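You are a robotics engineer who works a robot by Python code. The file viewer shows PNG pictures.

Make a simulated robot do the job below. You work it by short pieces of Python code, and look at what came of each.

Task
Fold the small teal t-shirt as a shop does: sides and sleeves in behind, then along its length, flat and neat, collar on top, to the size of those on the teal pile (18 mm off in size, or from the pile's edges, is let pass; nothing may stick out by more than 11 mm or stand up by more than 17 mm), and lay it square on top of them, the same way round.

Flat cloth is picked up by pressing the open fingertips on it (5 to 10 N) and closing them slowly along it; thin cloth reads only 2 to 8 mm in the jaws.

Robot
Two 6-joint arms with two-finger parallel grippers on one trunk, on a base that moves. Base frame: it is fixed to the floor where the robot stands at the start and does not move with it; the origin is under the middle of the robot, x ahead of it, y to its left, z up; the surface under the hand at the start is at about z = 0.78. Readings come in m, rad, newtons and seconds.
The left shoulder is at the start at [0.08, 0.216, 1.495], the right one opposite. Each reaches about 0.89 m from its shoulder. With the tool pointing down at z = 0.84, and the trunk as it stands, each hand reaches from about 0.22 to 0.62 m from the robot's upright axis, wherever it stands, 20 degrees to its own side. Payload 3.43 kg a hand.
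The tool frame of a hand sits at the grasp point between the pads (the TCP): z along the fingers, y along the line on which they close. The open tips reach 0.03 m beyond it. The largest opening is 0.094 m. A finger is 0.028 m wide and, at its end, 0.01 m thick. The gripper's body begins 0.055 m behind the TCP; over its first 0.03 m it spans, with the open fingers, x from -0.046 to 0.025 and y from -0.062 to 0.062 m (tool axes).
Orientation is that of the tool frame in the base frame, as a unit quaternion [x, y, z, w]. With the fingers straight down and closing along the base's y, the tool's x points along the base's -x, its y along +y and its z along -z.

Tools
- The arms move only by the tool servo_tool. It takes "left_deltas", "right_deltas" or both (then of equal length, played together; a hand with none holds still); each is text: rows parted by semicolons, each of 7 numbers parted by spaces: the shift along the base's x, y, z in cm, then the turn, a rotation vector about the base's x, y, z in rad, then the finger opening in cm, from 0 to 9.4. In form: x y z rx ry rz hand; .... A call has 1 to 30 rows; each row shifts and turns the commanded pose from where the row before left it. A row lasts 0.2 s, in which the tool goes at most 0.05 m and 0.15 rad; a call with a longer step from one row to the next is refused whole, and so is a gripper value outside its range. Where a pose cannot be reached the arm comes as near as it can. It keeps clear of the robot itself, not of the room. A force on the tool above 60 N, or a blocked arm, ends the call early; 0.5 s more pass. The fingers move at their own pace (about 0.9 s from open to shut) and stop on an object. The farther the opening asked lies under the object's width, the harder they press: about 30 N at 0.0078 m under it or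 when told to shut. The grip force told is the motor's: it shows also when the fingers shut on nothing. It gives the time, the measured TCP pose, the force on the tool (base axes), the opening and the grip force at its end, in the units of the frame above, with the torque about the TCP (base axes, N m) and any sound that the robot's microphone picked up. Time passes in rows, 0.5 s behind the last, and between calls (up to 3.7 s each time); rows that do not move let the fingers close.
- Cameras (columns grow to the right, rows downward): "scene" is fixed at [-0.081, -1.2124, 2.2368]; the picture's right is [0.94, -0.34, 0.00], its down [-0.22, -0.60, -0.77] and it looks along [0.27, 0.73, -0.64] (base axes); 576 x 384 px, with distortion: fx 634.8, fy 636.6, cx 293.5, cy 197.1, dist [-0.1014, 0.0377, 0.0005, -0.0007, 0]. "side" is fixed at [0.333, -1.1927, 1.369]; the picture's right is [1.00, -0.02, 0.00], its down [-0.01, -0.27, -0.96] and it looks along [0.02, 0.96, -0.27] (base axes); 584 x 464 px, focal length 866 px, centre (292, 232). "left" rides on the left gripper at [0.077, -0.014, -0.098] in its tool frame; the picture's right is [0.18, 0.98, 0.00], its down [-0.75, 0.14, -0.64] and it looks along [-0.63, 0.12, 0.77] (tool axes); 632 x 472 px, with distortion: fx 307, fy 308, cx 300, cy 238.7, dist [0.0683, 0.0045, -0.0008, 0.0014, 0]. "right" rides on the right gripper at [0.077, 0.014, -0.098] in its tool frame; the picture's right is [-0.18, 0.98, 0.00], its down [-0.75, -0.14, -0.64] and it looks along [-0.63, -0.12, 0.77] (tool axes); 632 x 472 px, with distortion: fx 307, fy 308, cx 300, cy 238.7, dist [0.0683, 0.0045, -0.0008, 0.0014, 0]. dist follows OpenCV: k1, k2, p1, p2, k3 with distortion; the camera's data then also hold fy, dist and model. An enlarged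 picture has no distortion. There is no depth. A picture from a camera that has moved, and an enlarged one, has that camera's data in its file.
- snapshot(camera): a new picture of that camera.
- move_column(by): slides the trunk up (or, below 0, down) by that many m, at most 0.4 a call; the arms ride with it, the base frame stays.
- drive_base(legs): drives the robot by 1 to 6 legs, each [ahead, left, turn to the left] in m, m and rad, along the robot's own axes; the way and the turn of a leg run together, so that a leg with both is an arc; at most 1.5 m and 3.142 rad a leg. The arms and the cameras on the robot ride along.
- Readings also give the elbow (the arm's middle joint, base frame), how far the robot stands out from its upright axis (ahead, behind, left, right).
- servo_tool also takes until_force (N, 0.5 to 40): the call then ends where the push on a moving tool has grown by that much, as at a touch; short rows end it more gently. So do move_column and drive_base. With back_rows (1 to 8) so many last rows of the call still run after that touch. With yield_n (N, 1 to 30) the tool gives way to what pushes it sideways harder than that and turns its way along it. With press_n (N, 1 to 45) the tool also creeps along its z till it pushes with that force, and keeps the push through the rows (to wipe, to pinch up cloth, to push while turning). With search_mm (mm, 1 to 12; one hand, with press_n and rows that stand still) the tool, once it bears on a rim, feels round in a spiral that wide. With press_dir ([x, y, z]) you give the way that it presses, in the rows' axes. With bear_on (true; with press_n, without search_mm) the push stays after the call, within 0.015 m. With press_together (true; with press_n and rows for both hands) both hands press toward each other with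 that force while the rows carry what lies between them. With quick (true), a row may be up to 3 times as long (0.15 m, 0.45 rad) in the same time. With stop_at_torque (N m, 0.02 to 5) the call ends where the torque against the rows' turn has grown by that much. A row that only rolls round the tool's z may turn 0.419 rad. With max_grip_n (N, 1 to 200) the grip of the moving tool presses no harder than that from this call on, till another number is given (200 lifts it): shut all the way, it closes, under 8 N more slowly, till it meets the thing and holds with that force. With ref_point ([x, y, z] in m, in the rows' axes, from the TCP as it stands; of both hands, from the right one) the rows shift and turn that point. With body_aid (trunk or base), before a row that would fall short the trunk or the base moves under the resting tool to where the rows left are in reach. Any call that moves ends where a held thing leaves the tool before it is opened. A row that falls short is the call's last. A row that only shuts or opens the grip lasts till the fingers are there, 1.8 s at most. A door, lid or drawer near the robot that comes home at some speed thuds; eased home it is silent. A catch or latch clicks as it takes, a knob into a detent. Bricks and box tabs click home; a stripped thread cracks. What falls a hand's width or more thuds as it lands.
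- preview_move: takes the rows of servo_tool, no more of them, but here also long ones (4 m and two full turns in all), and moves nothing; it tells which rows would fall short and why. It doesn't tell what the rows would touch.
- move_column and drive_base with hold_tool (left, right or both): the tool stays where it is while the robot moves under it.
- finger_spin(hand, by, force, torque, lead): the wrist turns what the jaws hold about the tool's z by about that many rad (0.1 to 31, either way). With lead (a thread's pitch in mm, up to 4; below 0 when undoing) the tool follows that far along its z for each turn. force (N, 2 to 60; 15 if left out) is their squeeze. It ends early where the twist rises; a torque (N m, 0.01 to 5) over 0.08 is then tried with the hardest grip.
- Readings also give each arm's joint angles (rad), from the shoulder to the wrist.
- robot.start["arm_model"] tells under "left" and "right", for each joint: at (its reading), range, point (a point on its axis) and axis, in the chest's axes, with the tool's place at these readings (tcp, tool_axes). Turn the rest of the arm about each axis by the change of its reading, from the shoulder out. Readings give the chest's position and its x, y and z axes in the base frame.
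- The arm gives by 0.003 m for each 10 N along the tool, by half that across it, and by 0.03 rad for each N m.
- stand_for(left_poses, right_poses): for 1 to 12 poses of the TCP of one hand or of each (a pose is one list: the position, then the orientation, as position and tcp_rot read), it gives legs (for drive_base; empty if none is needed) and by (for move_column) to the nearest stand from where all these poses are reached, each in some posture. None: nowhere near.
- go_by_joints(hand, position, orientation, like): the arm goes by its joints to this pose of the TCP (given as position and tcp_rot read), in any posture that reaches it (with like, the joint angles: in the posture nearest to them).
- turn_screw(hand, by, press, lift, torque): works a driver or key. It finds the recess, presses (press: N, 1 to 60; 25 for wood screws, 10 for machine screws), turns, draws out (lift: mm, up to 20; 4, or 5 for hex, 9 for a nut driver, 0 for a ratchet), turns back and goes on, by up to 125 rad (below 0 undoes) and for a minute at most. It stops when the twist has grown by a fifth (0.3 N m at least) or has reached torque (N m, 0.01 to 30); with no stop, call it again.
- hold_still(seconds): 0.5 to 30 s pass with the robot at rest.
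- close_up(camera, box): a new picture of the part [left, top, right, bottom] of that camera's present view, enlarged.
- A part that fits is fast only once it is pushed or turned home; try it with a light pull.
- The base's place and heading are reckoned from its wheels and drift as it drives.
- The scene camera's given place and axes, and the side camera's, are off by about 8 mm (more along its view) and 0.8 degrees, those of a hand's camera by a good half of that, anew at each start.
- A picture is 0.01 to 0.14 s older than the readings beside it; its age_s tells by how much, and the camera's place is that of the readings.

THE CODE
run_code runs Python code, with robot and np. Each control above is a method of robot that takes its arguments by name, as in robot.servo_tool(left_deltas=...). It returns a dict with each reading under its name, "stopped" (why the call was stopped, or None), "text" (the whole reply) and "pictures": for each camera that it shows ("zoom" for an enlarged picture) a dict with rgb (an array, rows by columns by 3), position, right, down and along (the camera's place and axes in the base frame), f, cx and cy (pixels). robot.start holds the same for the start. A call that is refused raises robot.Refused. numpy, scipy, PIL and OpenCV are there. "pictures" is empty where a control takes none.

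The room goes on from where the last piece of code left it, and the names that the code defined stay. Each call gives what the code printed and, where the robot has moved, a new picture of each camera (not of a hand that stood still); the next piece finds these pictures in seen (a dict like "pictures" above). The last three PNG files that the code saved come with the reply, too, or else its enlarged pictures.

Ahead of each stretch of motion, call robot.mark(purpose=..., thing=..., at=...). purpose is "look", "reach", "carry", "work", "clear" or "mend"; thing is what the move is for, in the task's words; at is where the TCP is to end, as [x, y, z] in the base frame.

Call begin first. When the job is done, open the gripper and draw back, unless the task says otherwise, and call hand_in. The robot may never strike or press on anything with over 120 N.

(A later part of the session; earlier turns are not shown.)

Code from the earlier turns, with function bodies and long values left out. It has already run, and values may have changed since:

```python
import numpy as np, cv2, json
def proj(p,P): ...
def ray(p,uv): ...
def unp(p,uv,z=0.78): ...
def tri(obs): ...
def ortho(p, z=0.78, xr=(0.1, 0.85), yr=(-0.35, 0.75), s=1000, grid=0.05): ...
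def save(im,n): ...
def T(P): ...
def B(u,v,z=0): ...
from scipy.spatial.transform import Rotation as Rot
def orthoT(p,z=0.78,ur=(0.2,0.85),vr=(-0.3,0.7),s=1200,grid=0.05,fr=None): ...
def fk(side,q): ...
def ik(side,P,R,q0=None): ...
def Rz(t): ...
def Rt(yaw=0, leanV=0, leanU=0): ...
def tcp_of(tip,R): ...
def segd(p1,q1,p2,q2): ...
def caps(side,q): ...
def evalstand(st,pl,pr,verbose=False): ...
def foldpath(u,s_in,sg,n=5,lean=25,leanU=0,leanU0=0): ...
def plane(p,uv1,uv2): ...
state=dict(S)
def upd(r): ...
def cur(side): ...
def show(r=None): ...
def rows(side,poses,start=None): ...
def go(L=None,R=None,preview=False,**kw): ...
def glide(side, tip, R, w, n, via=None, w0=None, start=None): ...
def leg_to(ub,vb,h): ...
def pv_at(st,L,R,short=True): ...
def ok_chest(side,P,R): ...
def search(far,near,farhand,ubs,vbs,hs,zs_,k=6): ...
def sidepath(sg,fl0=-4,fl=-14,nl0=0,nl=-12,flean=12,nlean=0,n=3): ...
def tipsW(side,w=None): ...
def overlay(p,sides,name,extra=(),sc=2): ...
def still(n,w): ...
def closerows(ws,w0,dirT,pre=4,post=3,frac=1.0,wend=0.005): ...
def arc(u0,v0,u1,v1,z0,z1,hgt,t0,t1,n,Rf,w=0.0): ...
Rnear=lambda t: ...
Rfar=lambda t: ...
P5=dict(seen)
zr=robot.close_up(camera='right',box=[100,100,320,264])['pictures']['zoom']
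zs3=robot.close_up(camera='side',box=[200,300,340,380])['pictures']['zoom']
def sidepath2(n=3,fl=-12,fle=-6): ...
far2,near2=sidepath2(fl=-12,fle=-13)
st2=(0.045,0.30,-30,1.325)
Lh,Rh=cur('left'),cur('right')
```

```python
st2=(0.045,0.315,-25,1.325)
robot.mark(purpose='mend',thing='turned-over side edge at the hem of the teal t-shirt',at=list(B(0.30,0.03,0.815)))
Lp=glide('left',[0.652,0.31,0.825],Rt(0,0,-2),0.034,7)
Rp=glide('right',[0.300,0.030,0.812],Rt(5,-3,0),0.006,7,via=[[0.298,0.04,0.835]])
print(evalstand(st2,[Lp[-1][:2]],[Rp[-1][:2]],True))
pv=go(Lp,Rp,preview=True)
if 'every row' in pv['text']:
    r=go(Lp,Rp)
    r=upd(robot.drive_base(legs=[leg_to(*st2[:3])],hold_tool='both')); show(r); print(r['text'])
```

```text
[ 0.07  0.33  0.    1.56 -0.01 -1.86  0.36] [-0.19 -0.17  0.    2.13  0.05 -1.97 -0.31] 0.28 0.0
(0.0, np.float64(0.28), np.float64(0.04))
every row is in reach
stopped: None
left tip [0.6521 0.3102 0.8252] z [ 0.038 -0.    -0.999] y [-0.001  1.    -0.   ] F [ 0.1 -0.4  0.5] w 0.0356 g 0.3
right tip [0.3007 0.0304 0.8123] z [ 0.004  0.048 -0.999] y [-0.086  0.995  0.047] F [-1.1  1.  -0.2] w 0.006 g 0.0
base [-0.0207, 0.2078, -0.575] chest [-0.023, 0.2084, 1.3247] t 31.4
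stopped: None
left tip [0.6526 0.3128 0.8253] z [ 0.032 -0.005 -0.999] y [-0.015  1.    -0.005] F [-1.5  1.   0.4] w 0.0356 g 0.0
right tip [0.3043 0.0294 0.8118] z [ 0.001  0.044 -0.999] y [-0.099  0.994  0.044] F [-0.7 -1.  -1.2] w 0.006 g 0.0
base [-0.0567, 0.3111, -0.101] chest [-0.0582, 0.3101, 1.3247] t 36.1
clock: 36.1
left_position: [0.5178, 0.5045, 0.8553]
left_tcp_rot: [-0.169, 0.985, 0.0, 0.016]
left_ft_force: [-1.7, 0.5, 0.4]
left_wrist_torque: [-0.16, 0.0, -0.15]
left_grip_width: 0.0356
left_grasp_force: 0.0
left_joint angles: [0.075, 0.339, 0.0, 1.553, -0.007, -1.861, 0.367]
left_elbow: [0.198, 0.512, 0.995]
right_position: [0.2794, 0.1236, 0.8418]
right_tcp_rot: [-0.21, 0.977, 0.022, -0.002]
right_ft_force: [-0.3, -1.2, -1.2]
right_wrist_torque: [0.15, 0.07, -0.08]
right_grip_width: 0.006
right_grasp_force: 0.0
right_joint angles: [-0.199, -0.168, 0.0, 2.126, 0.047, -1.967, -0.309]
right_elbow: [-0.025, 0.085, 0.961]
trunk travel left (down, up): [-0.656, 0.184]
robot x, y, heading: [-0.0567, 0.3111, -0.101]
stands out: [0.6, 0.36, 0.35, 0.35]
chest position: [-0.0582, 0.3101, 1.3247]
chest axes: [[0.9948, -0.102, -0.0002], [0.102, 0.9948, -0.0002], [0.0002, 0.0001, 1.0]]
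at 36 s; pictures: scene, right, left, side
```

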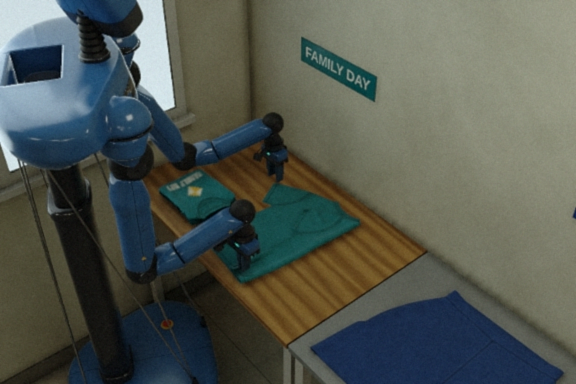

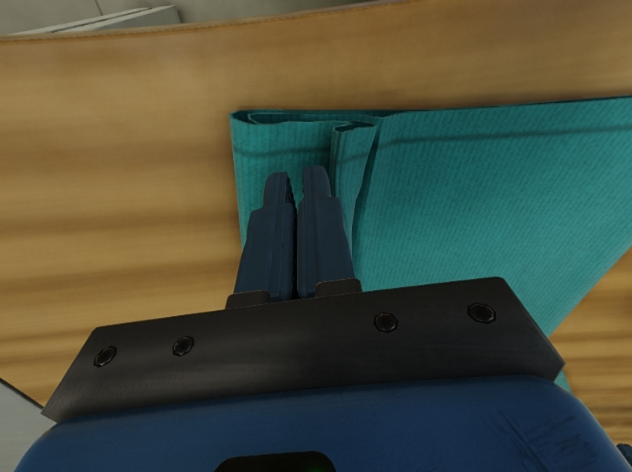

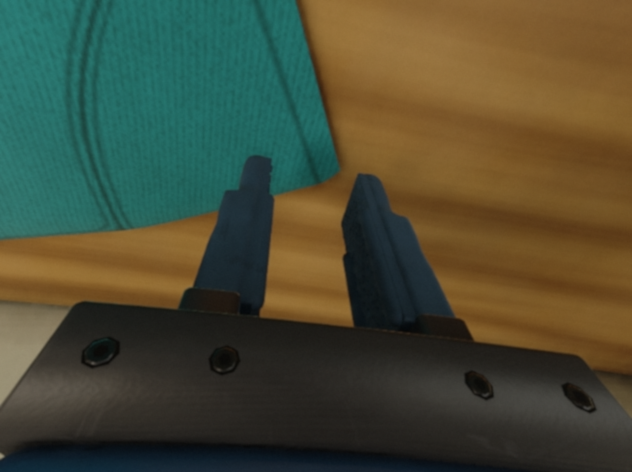

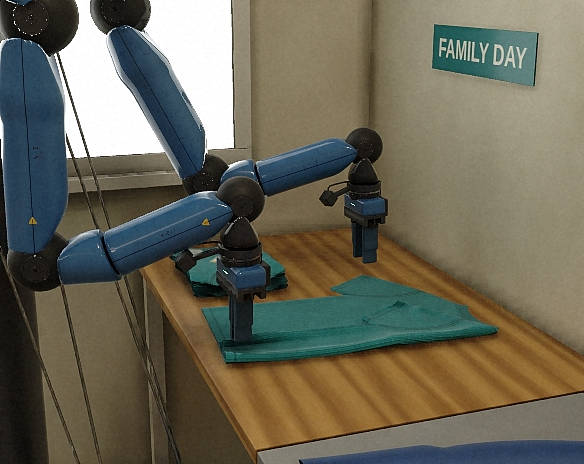

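```python
P6=dict(seen)
zs2=robot.close_up(camera='side',box=[190,230,410,380])['pictures']['zoom']
overlay(zs2,['left','right'],'o1.png',sc=2)
save(orthoT(P6['right'],z=0.79,ur=(0.22,0.46),vr=(-0.04,0.28),s=2500,grid=0.02),'o2.png')
print('seam edge',T(unp(P6['right'],(333,129),0.801)),'loop',T(unp(P6['right'],(230,116),0.79)),'tip',T(unp(P6['left'],(339,174),0.783)))
print('table edge',[T(unp(P6['right'],uv,0.78)) for uv in((100,34),(250,21),(380,4))])
```

```text
seam edge [0.2792 0.0465 0.801 ] loop [ 0.2725 -0.0005  0.79  ] tip [0.663  0.3373 0.783 ]
table edge [array([ 0.2398, -0.0473,  0.78  ]), array([0.2396, 0.0149, 0.78  ]), array([0.2394, 0.0687, 0.78  ])]
at 36 s; pictures: o1.png, o2.png
```

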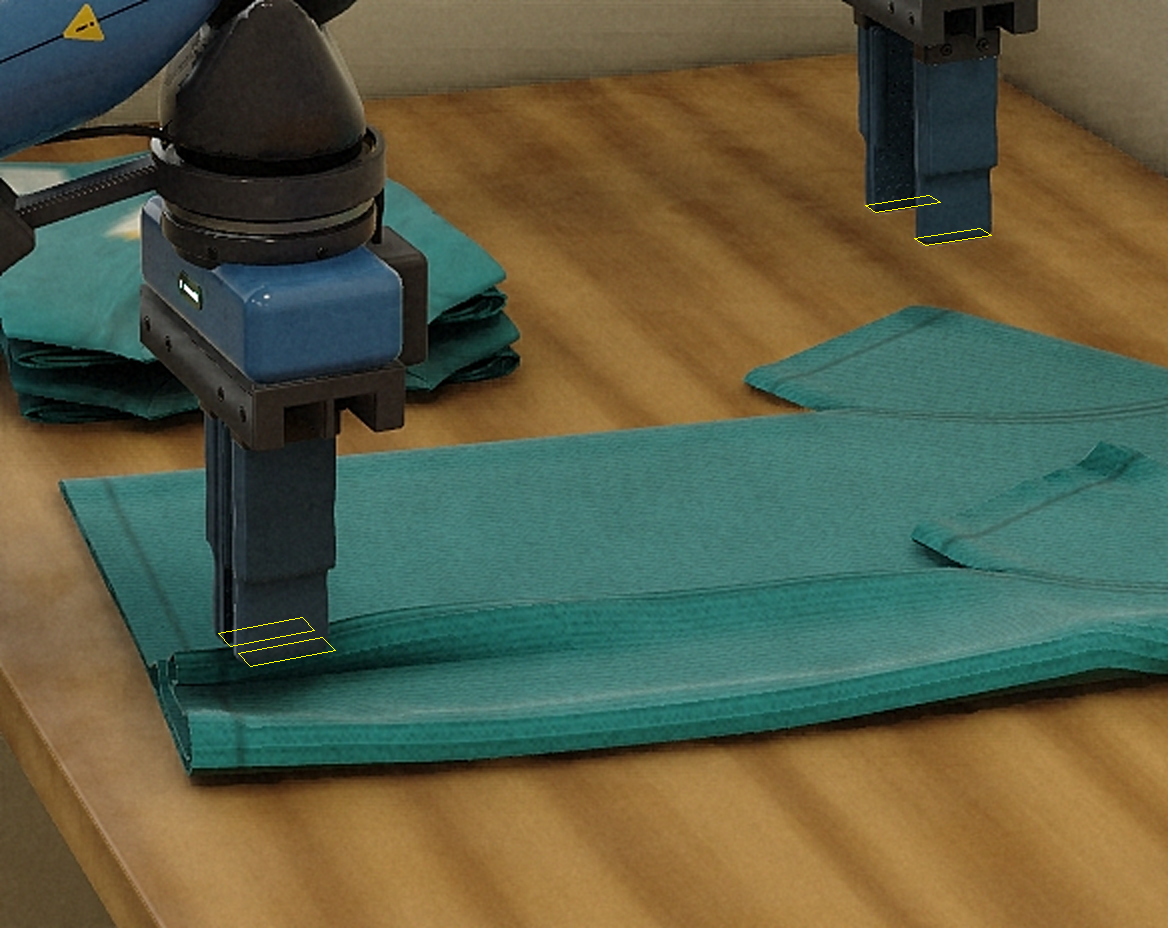

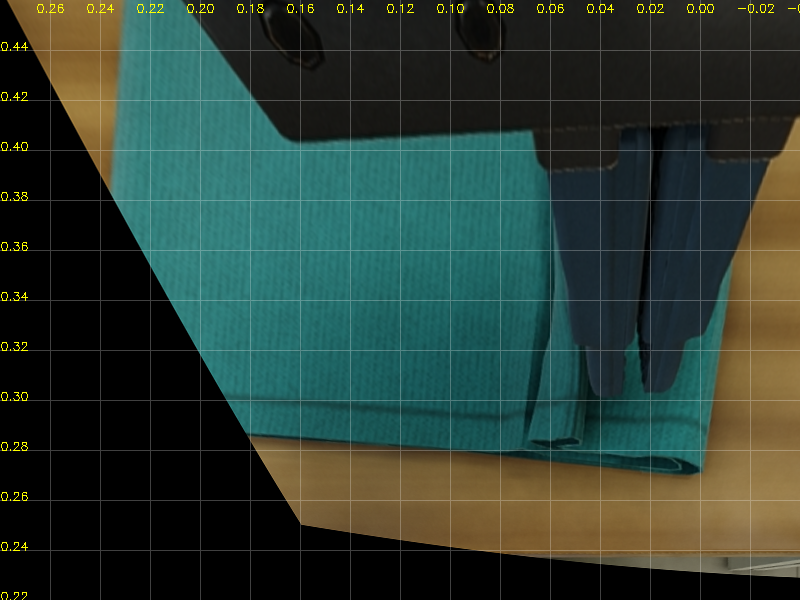

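```python
Rs=Rt(6,-3,0)
r=go(None,glide('right',[0.302,0.027,0.788],Rs,0.006,4))
def spreadrows(side,w0,w1,sgn,pre=4,step=0.005):
    yax=Rot.from_quat(state[side+'_tcp_rot']).as_matrix()[:,1]
    out=['0 0 0 0 0 0 %.2f'%(w0*100)]*pre; n=int(round((w1-w0)/step))
    for i in range(1,n+1):
        d=sgn*yax*(w1-w0)/n/2*100; out.append('%.3f %.3f %.3f 0 0 0 %.2f'%(*d,(w0+(w1-w0)*i/n)*100))
    return '; '.join(out)
r=upd(robot.servo_tool(right_deltas=spreadrows('right',0.006,0.076,1),press_n=5)); show(r)
zr=robot.close_up(camera='right',box=[150,80,430,289])['pictures']['zoom']
zs3=robot.close_up(camera='side',box=[200,300,340,380])['pictures']['zoom']
```

```text
stopped: None
left tip [0.6526 0.3127 0.8255] z [ 0.032 -0.005 -0.999] y [-0.015  1.    -0.005] F [-1.6  1.1  0. ] w 0.0356 g 0.3
right tip [0.3021 0.027  0.7882] z [ 0.006  0.052 -0.999] y [-0.109  0.993  0.051] F [-1.2 -0.8  1.9] w 0.006 g 0.0
base [-0.0567, 0.3112, -0.101] chest [-0.0582, 0.31, 1.3247] t 37.3
stopped: None
left tip [0.6525 0.3127 0.8255] z [ 0.032 -0.005 -0.999] y [-0.015  1.    -0.005] F [-1.5  1.   0.1] w 0.0356 g 0.1
right tip [0.2975 0.062  0.7864] z [-0.003  0.043 -0.999] y [-0.109  0.993  0.043] F [-2.2 -2.3  3.5] w 0.0764 g 0.3
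base [-0.0567, 0.3112, -0.101] chest [-0.0583, 0.31, 1.3247] t 41.2
at 41 s; pictures: scene, right, side, 225_zoom.png, 226_zoom.png
```

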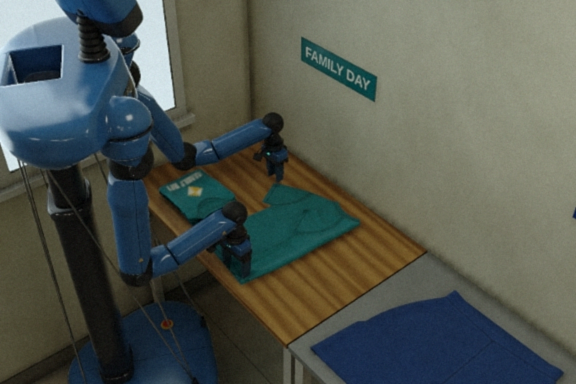

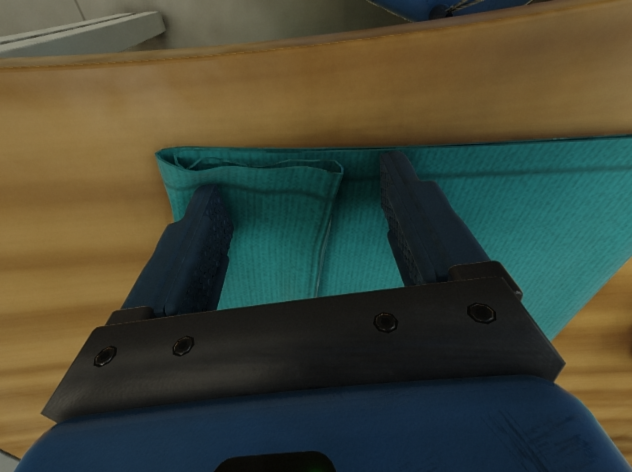

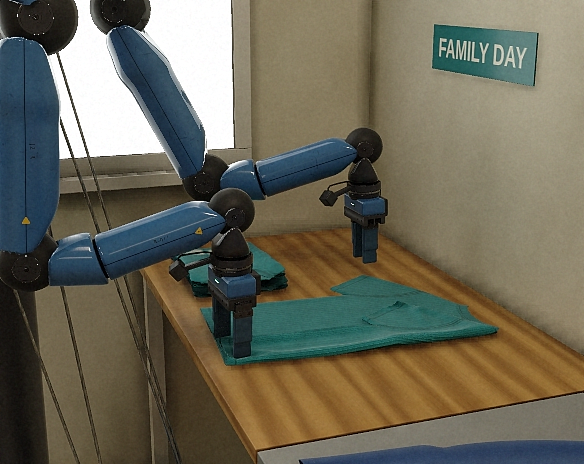

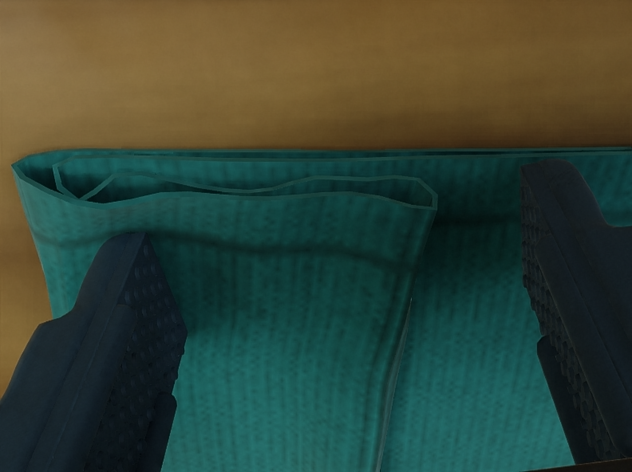

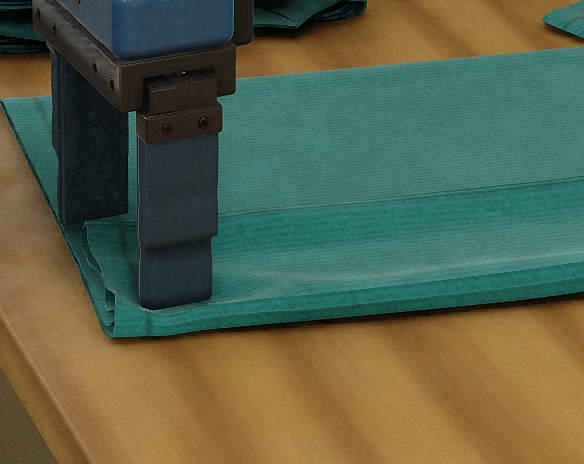

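```python
robot.mark(purpose='reach',thing='left sleeve and hem corner of the teal t-shirt',at=list(B(0.31,0.234,0.812)))
Rp=glide('right',[0.311,0.232,0.812],Rt(5,2,0),0.034,12,via=[[0.298,0.060,0.85],[0.305,0.16,0.835]])
pv=go(None,Rp,preview=True)
if 'every row' in pv['text']:
    r=go(None,Rp)
    zs3=robot.close_up(camera='side',box=[190,250,520,400])['pictures']['zoom']
    zs4=robot.close_up(camera='side',box=[200,300,340,380])['pictures']['zoom']
```

```text
every row is in reach
stopped: None
left tip [0.6526 0.3127 0.8255] z [ 0.032 -0.005 -0.999] y [-0.015  1.    -0.005] F [-1.6  1.2 -0.1] w 0.0356 g 0.0
right tip [0.3104 0.2331 0.8099] z [ 0.002 -0.02  -1.   ] y [-0.086  0.996 -0.02 ] F [-2.1 -0.5 -1.3] w 0.0332 g 0.1
base [-0.0567, 0.3112, -0.101] chest [-0.0582, 0.3099, 1.3247] t 44.3
at 44 s; pictures: scene, right, side, 230_zoom.png, 231_zoom.png
```

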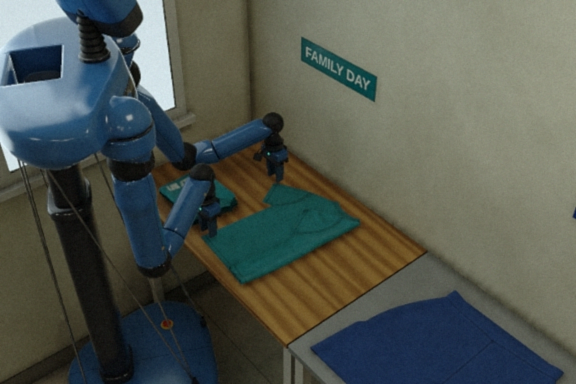

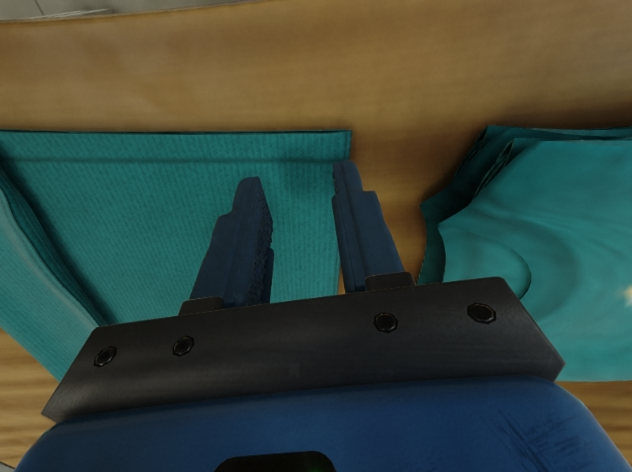

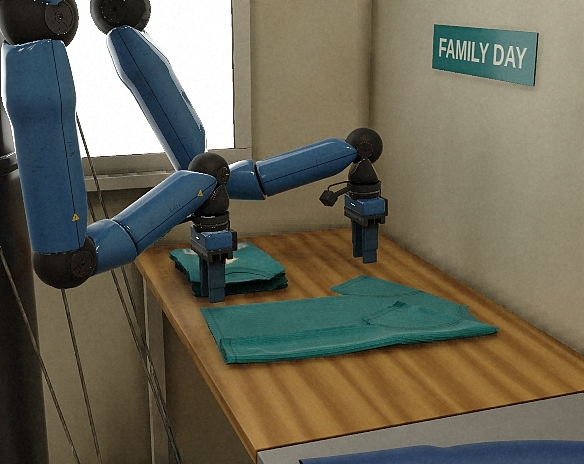

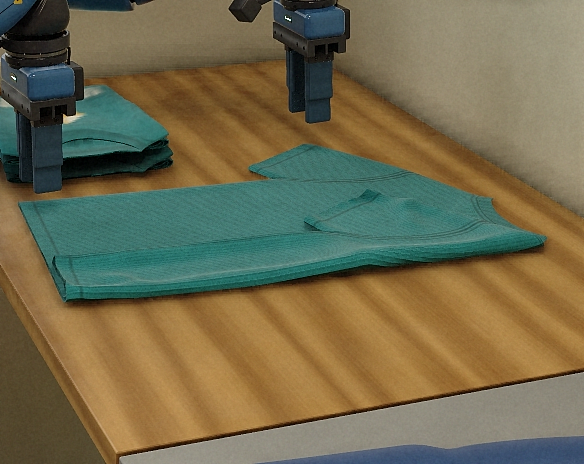

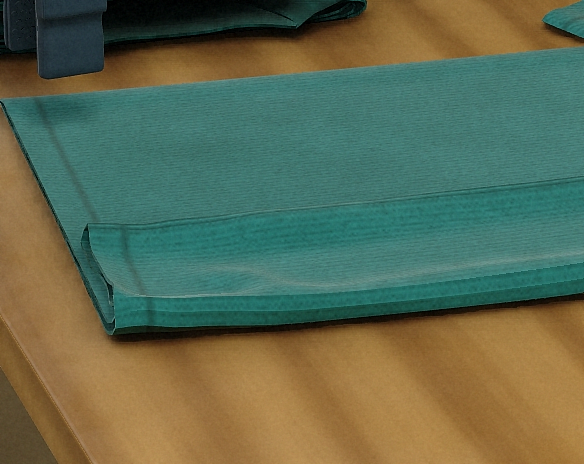

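```python
P7=dict(seen)
print('corner',T(unp(P7['right'],(351,130),0.784)),'edge',T(unp(P7['right'],(338,290),0.783)))
save(orthoT(P7['right'],z=0.784,ur=(0.24,0.52),vr=(0.0,0.34),s=2500,grid=0.02),'o1.png')
save(orthoT(P7['right'],z=0.810,ur=(0.24,0.52),vr=(0.26,0.6),s=2500,grid=0.02),'o2.png')
zp2=robot.close_up(camera='right',box=[400,90,632,263])['pictures']['zoom']
save(zp2['rgb'],'o3.png')
```

```text
corner [0.2923 0.2592 0.784 ] edge [0.4147 0.2506 0.783 ]
at 44 s; pictures: o1.png, o2.png, o3.png
```

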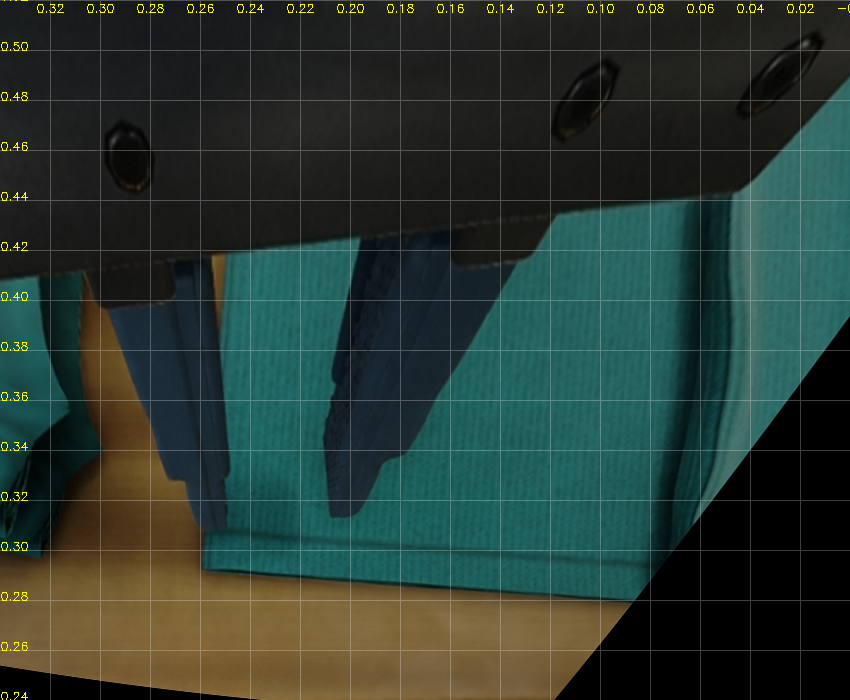

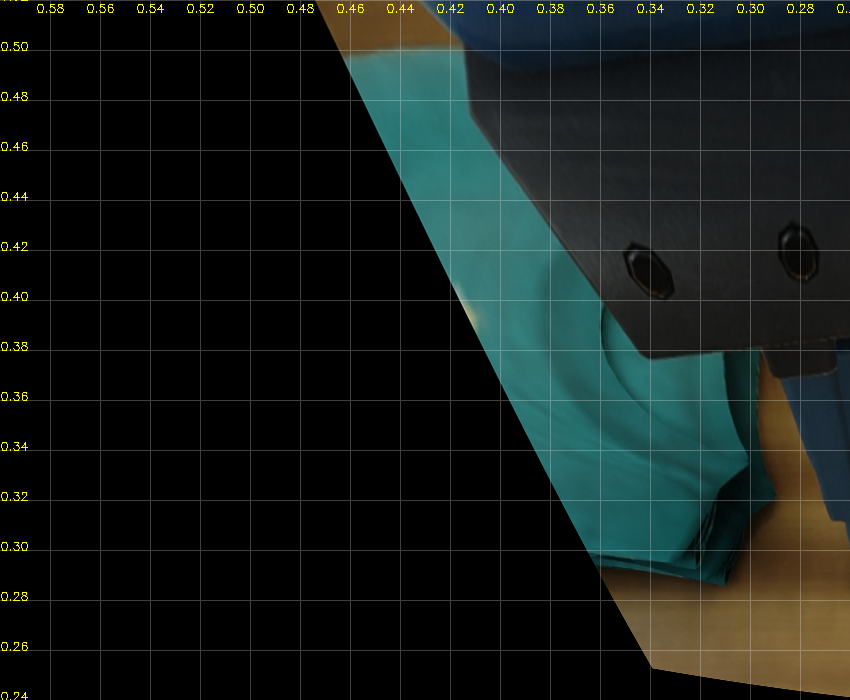

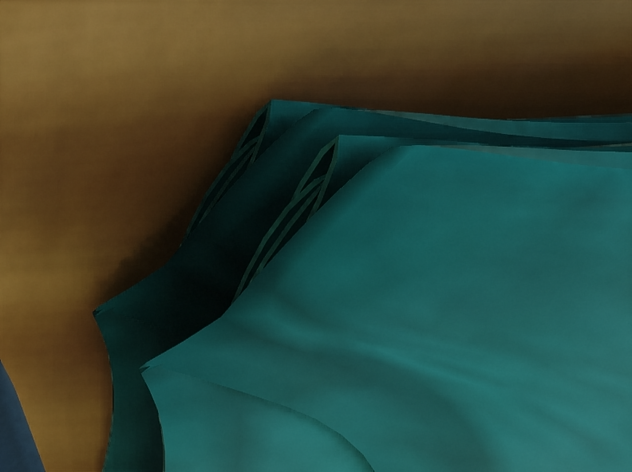

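```python
Lp=glide('left',[0.655,0.301,0.787],Rt(0,0,0),0.034,5,w0=0.034)
Rp=glide('right',[0.309,0.243,0.786],Rt(4,4,0),0.034,5,w0=0.034)
pv=go(Lp,Rp,preview=True)
if 'every row' in pv['text']:
    r=go(Lp,Rp)
    r=upd(robot.servo_tool(left_deltas=still(4,0.034),right_deltas=still(4,0.034),press_n=7)); show(r)
    zl=robot.close_up(camera='left',box=[200,80,420,244])['pictures']['zoom']
    zr=robot.close_up(camera='right',box=[190,90,410,254])['pictures']['zoom']
```

```text
every row is in reach
stopped: None
left tip [0.6553 0.3012 0.7876] z [-0.006  0.001 -1.   ] y [0.001 1.    0.001] F [ 0.4  0.7 -0.6] w 0.0356 g 0.1
right tip [0.3098 0.2428 0.7865] z [ 0.005 -0.071 -0.997] y [-0.07   0.995 -0.071] F [-2.4 -0.8  0.8] w 0.0332 g 0.1
base [-0.0567, 0.3112, -0.101] chest [-0.0582, 0.31, 1.3247] t 45.9
stopped: None
left tip [0.6555 0.3008 0.7826] z [ 0.  0. -1.] y [0.001 1.    0.   ] F [ 1.3 -0.9  7.6] w 0.0336 g 0.1
right tip [0.3096 0.2425 0.7825] z [ 0.006 -0.067 -0.998] y [-0.07   0.995 -0.067] F [-0.7 -1.5 10.7] w 0.0332 g 0.0
base [-0.0567, 0.3111, -0.101] chest [-0.0594, 0.3095, 1.3248] t 47.2
at 47 s; pictures: scene, right, left, side, 237_zoom.png, 238_zoom.png
```

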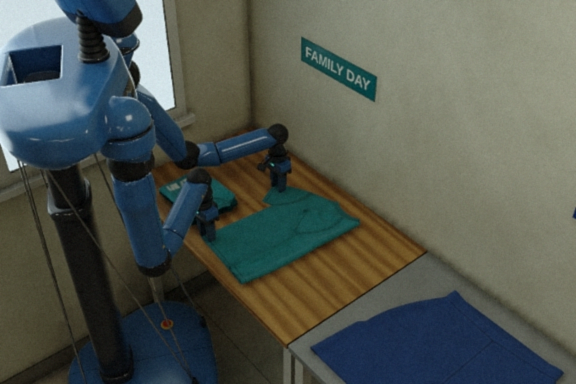

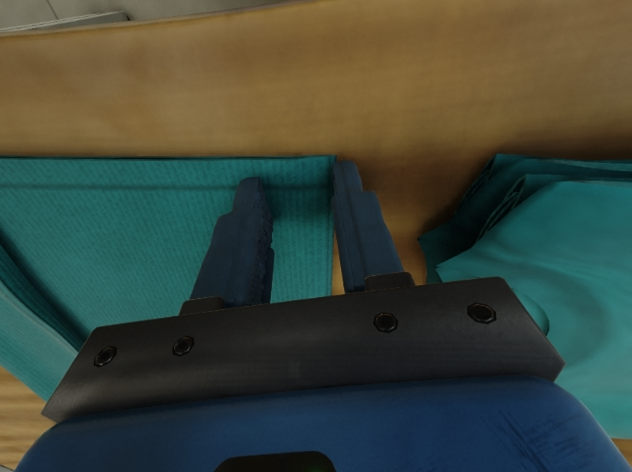

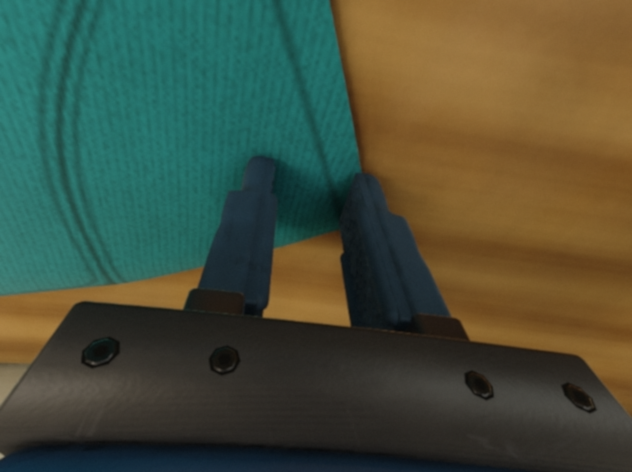

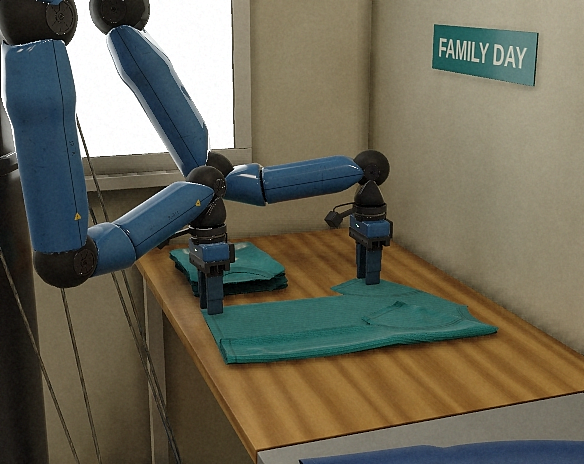

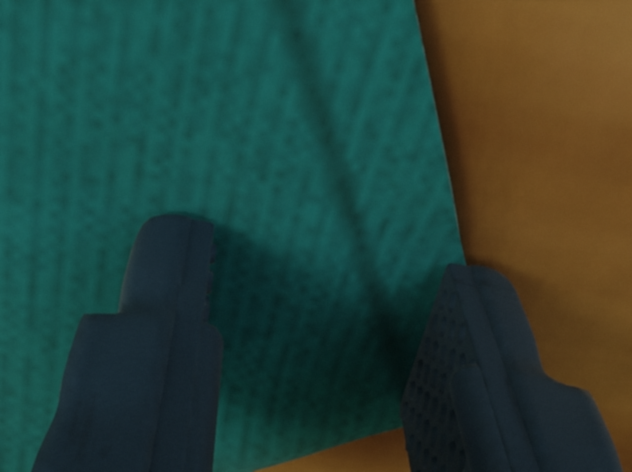

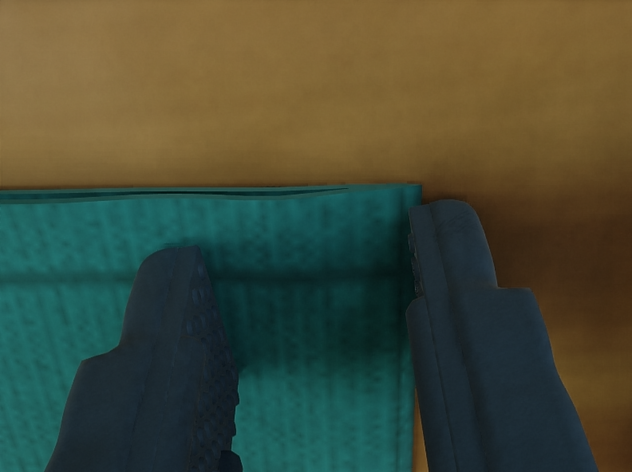

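```python
robot.mark(purpose='work',thing='left side and sleeve of the teal t-shirt',at=list(B(0.648,0.026,0.83)))
ws=[0.030,0.026,0.022,0.018,0.014,0.009,0.004,0]
r=upd(robot.servo_tool(left_deltas=closerows(ws,0.034,[0,-1,0],pre=1),right_deltas=closerows(ws,0.034,[0.07,-1,0],pre=1),press_n=7)); show(r)
zl=robot.close_up(camera='left',box=[200,80,420,244])['pictures']['zoom']
zr=robot.close_up(camera='right',box=[190,90,410,254])['pictures']['zoom']
```

```text
stopped: None
left tip [0.655  0.2868 0.7828] z [ 0.004  0.001 -1.   ] y [-0.003  1.     0.001] F [0.4 0.4 6.7] w 0.0048 g 8.0
right tip [0.3105 0.228  0.7821] z [ 0.002 -0.075 -0.997] y [-0.068  0.995 -0.075] F [0.2 0.3 7.2] w 0.0036 g 30.5
base [-0.0567, 0.3112, -0.101] chest [-0.0594, 0.3099, 1.3247] t 54.6
at 55 s; pictures: scene, right, left, side, 241_zoom.png, 242_zoom.png
```

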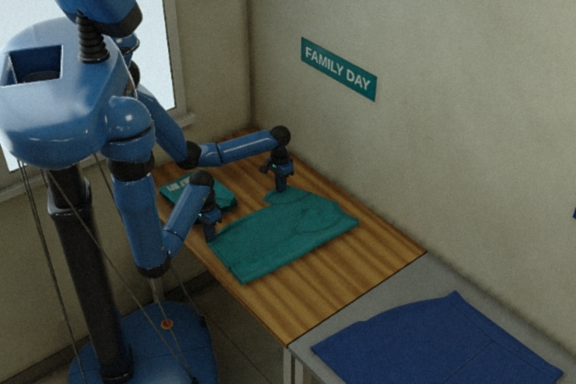

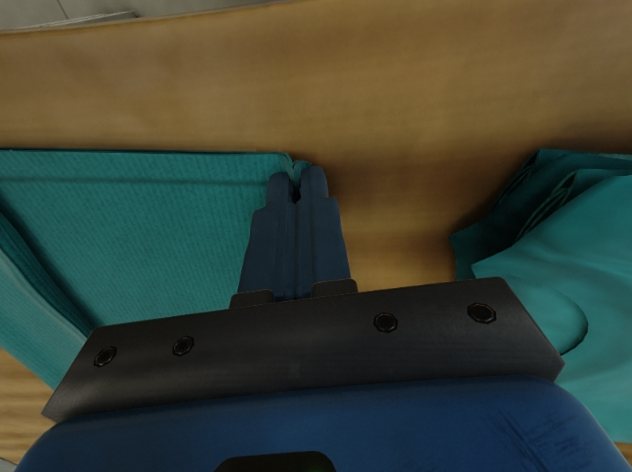

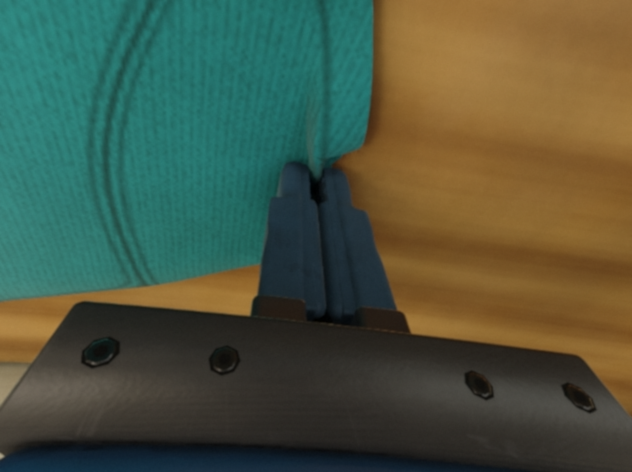

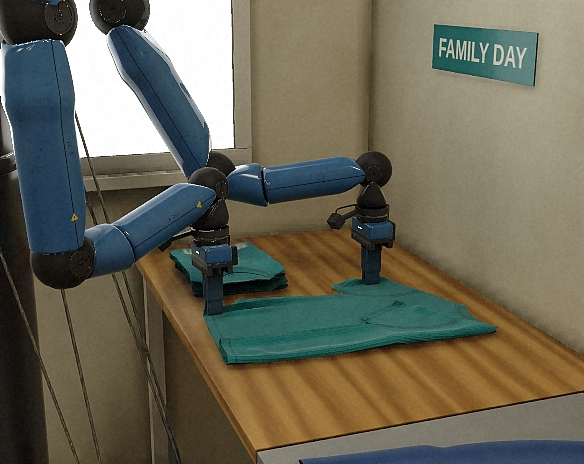

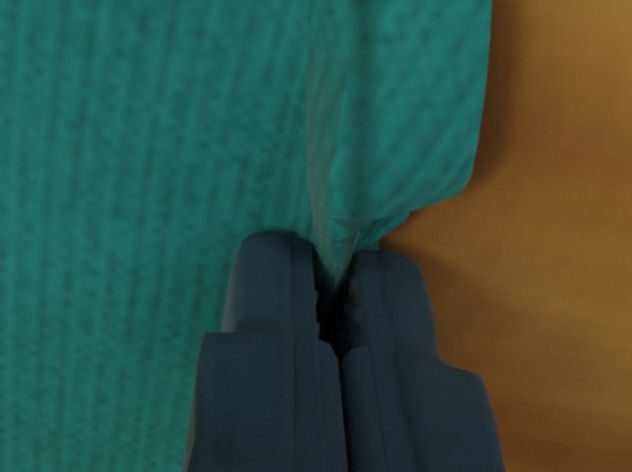

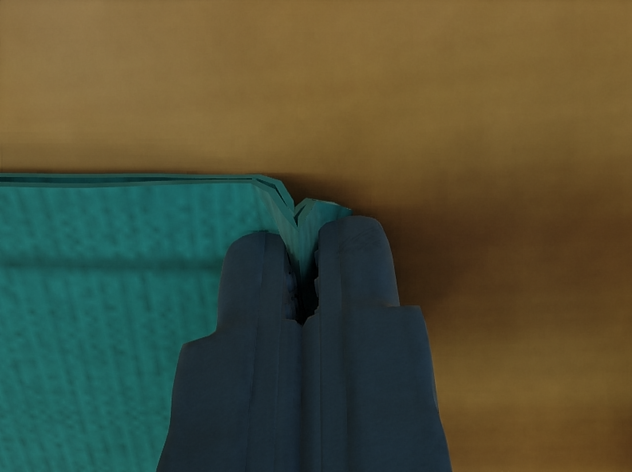

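```python
Rfar=lambda t:Rt(4*t,0,-13*np.sin(np.pi/2*min(1,2*t))); Rnear=lambda t:Rt(4,4*(1-t)-4*t,-7*np.sin(np.pi*t))
A_far=(0.655,0.2868,0.641,0.028,0.783,0.801,0.112); A_near=(0.3105,0.228,0.3045,0.127,0.7825,0.796,0.042)
L1=arc(*A_far,0,1,20,Rfar); R1=arc(*A_near,0,1,20,Rnear)
pv=go(L1,R1,preview=True)
if 'every row' in pv['text']:
    r=go(L1,R1)
    zs3=robot.close_up(camera='side',box=[190,250,520,400])['pictures']['zoom']
    zr=robot.close_up(camera='right',box=[150,80,430,289])['pictures']['zoom']
```

```text
every row is in reach
stopped: None
left tip [0.6408 0.0282 0.7979] z [ 0.221  0.001 -0.975] y [-0.065  0.998 -0.013] F [0.3 1.4 0.6] w 0.0048 g 7.3
right tip [0.3042 0.126  0.7938] z [ 0.005  0.074 -0.997] y [-0.074  0.995  0.073] F [-0.4 -0.1  0.4] w 0.0036 g 29.8
base [-0.0567, 0.3112, -0.101] chest [-0.0582, 0.3097, 1.3247] t 59.1
at 59 s; pictures: scene, right, left, side, 246_zoom.png, 247_zoom.png
```

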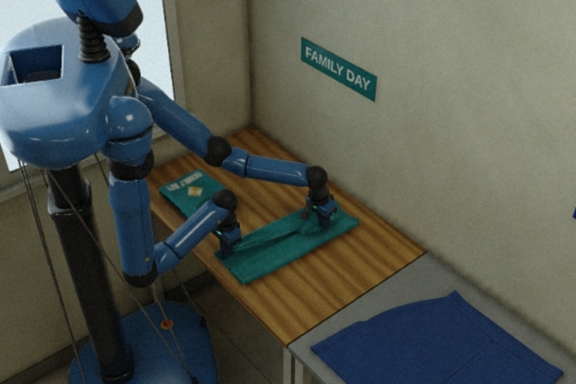

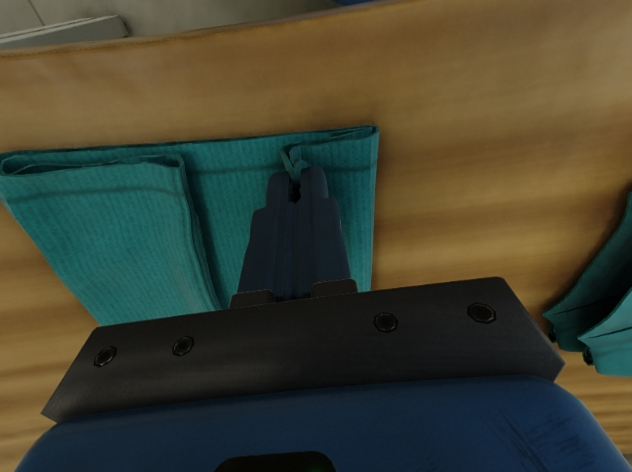

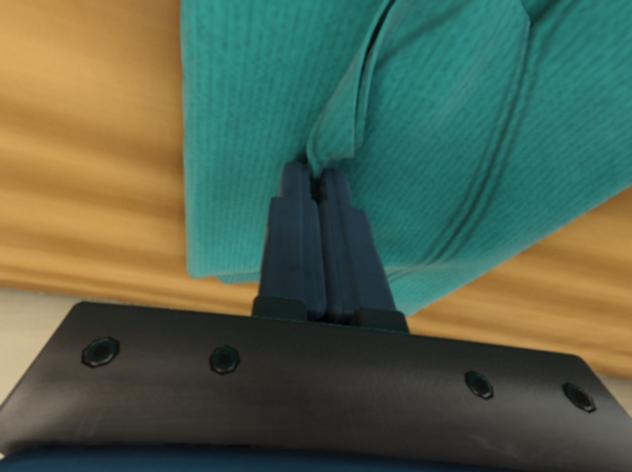

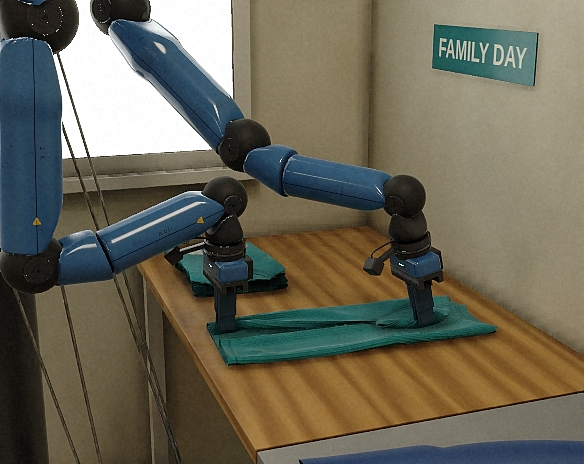

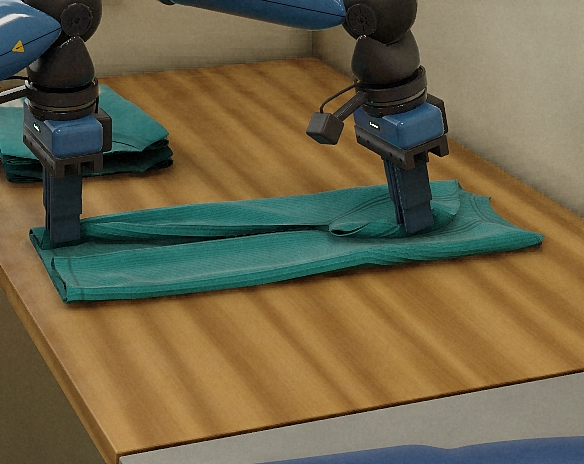

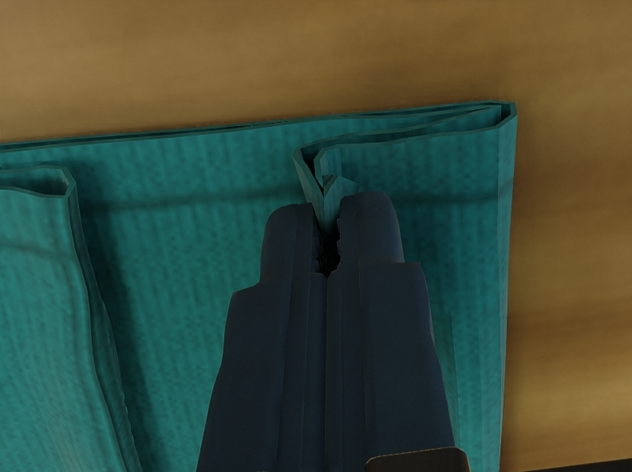

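```python
P8=dict(seen)
im=np.vstack([orthoT(P8['left'],z=0.792,ur=(0.52,0.82),vr=(-0.08,0.24),s=1600,grid=0.02),orthoT(P8['right'],z=0.789,ur=(0.22,0.52),vr=(-0.08,0.24),s=1600,grid=0.02)])
zsc=robot.close_up(camera='scene',box=[200,185,380,305])['pictures']['zoom']
save(np.hstack([im,orthoT(zs3,z=0.786,ur=(0.22,0.82),vr=(-0.08,0.24),s=1600,grid=0.02),orthoT(zsc,z=0.786,ur=(0.22,0.82),vr=(-0.08,0.24),s=1600,grid=0.02)]),'o1.png')
```

```text
at 59 s; pictures: o1.png
```

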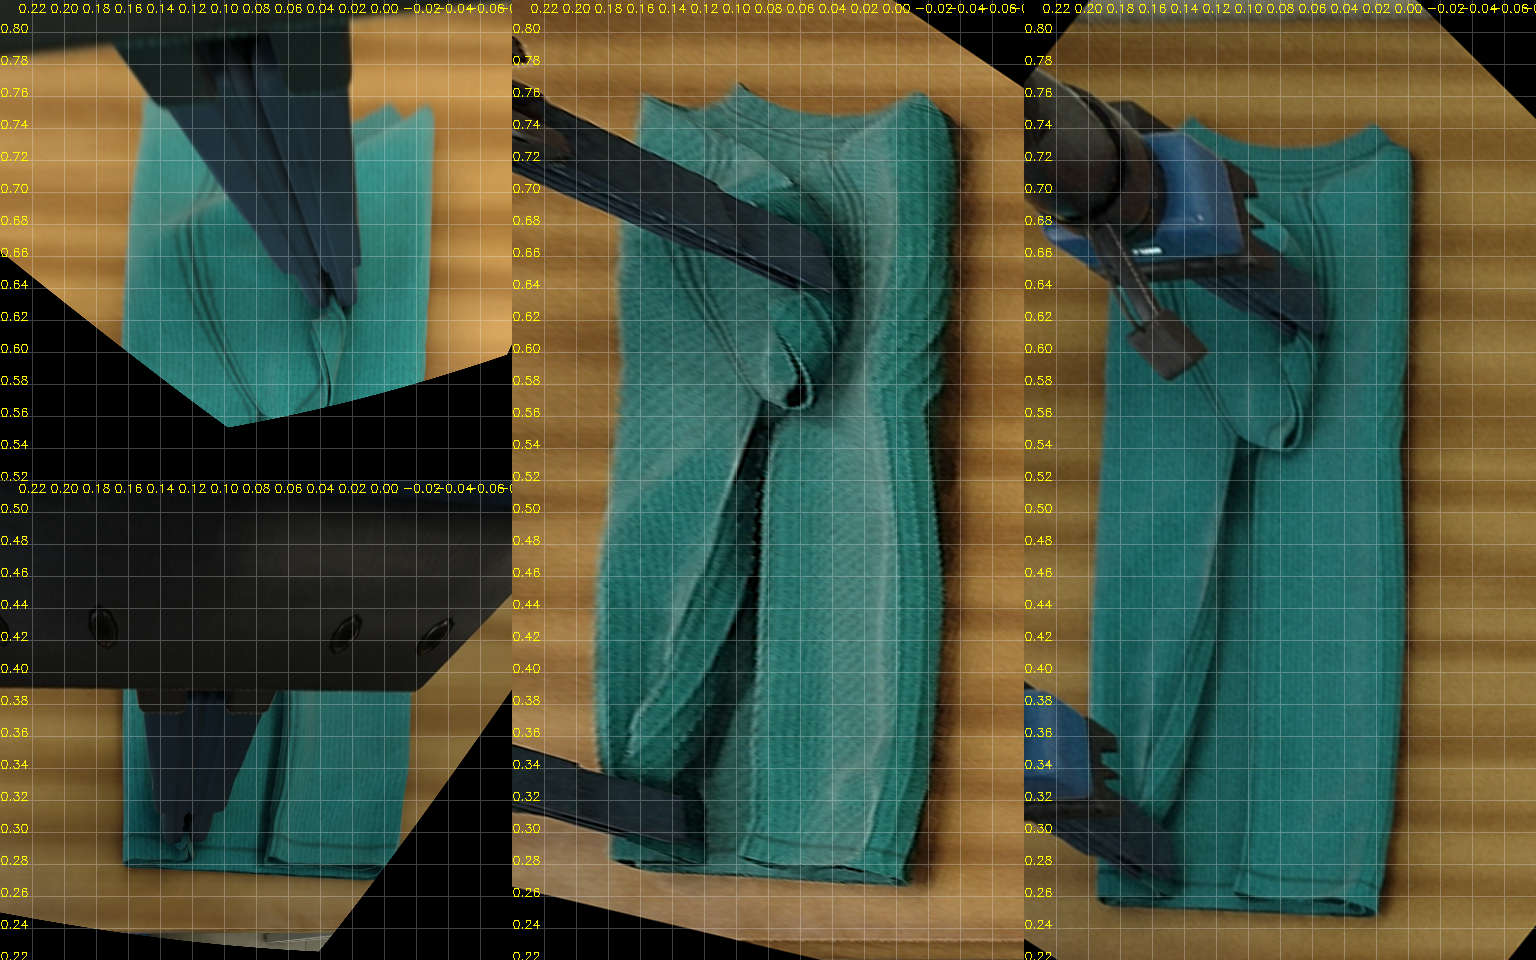

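```python
robot.mark(purpose='clear',thing='left side and sleeve of the teal t-shirt',at=list(B(0.641,0.06,0.845)))
Lp=glide('left',[0.641,0.015,0.800],Rt(4,0,-13),0.028,4,w0=0.004)
Rp=glide('right',[0.304,0.114,0.796],Rt(4,-2,0),0.026,4,w0=0.004)
Lp+=glide('left',[0.640,0.040,0.828],Rt(4,2,-9),0.024,6,start=Lp[-1][:2],w0=0.028,via=[[0.641,0.008,0.825]])
Rp+=glide('right',[0.305,0.128,0.824],Rt(2,2,0),0.022,6,start=Rp[-1][:2],w0=0.026,via=[[0.304,0.108,0.82]])
pv=go(Lp,Rp,preview=True)
if 'every row' in pv['text']:
    r=go(Lp,Rp)
    zs3=robot.close_up(camera='side',box=[190,250,520,400])['pictures']['zoom']
    zr=robot.close_up(camera='right',box=[150,60,430,269])['pictures']['zoom']
```

```text
every row is in reach
stopped: None
left tip [0.6398 0.0404 0.8283] z [ 0.16  -0.04  -0.986] y [-0.069  0.996 -0.052] F [-0.3  0.   1.4] w 0.0248 g 0.0
right tip [0.3053 0.1282 0.8238] z [-0.004 -0.038 -0.999] y [-0.027  0.999 -0.038] F [-1.8 -0.6 -0.8] w 0.0228 g 0.1
base [-0.0567, 0.3112, -0.101] chest [-0.0583, 0.3101, 1.3247] t 61.6
at 62 s; pictures: scene, right, left, side, 252_zoom.png, 253_zoom.png
```

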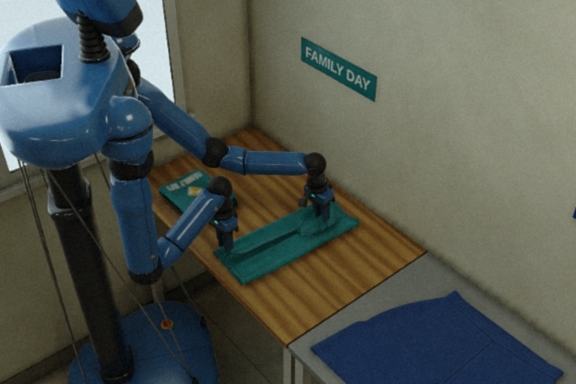

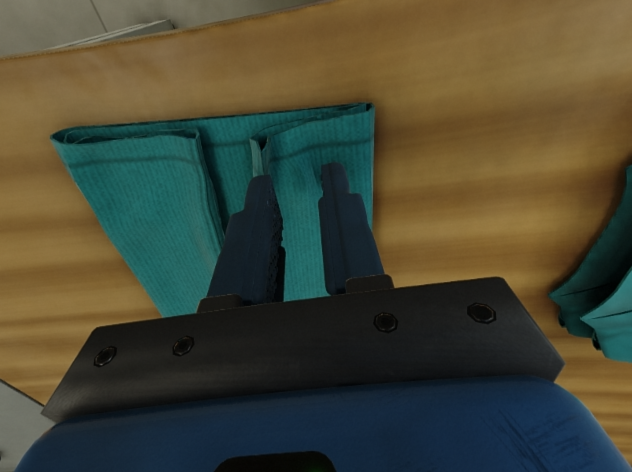

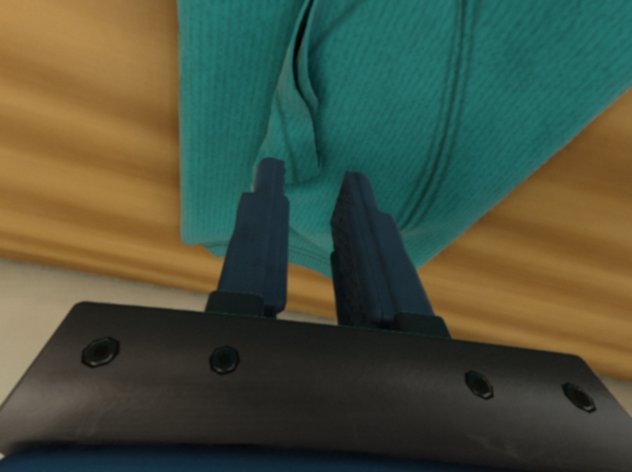

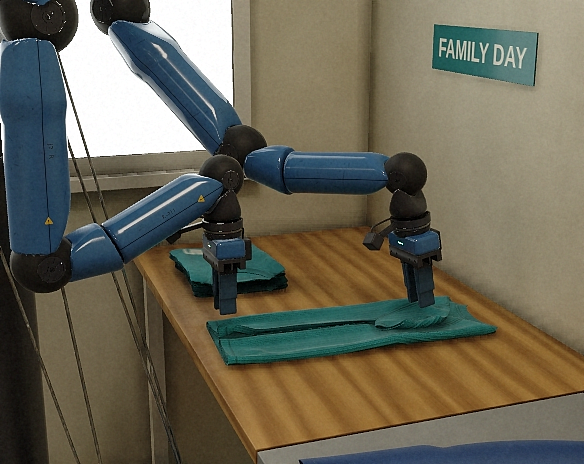

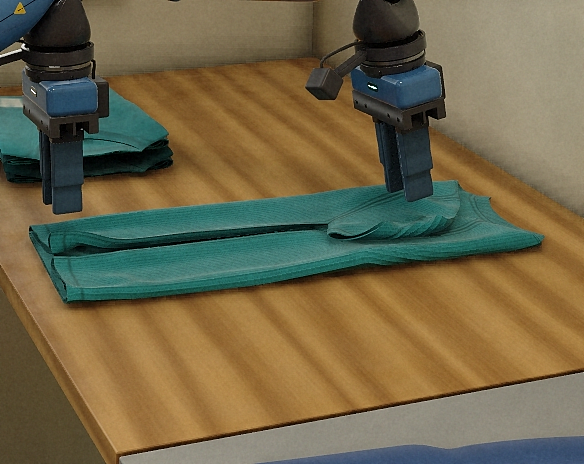

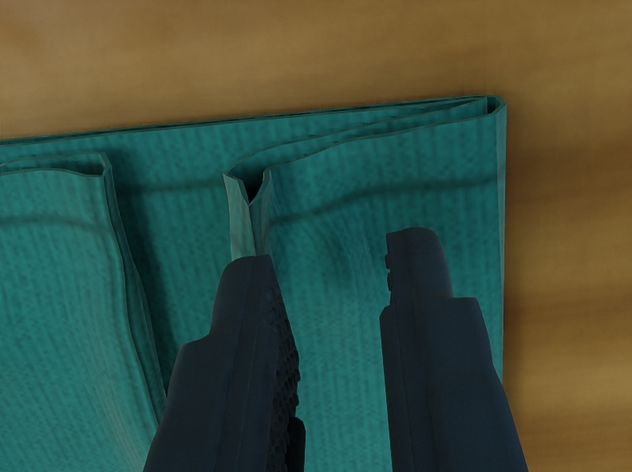

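```python
P9=dict(seen)
zl=robot.close_up(camera='left',box=[170,0,470,224])['pictures']['zoom']
zq=robot.close_up(camera='side',box=[365,275,475,345])['pictures']['zoom']
print('hem edge',T(unp(P9['right'],(270,140),0.795)),T(unp(P9['right'],(260,150),0.81)),'fold',T(unp(P9['right'],(374,108),0.788)))
for uv in((320,168),(316,110),(300,183),(268,120),(310,0)): print(uv,T(unp(P9['left'],uv,0.803)))
save(orthoT(P9['left'],z=0.80,ur=(0.54,0.8),vr=(-0.06,0.2),s=2500,grid=0.02),'o1.png'); save(zl['rgb'],'o2.png'); save(zq['rgb'],'o3.png')
```

```text
hem edge [0.2888 0.1131 0.795 ] [0.2871 0.1102 0.81  ] fold [0.2834 0.1675 0.788 ]
(320, 168) [0.6419 0.0487 0.803 ]
(316, 110) [0.6125 0.0376 0.803 ]
(300, 183) [0.6549 0.0409 0.803 ]
(268, 120) [0.6236 0.0171 0.803 ]
(310, 0) [0.576  0.0243 0.803 ]
at 62 s; pictures: o1.png, o2.png, o3.png
```

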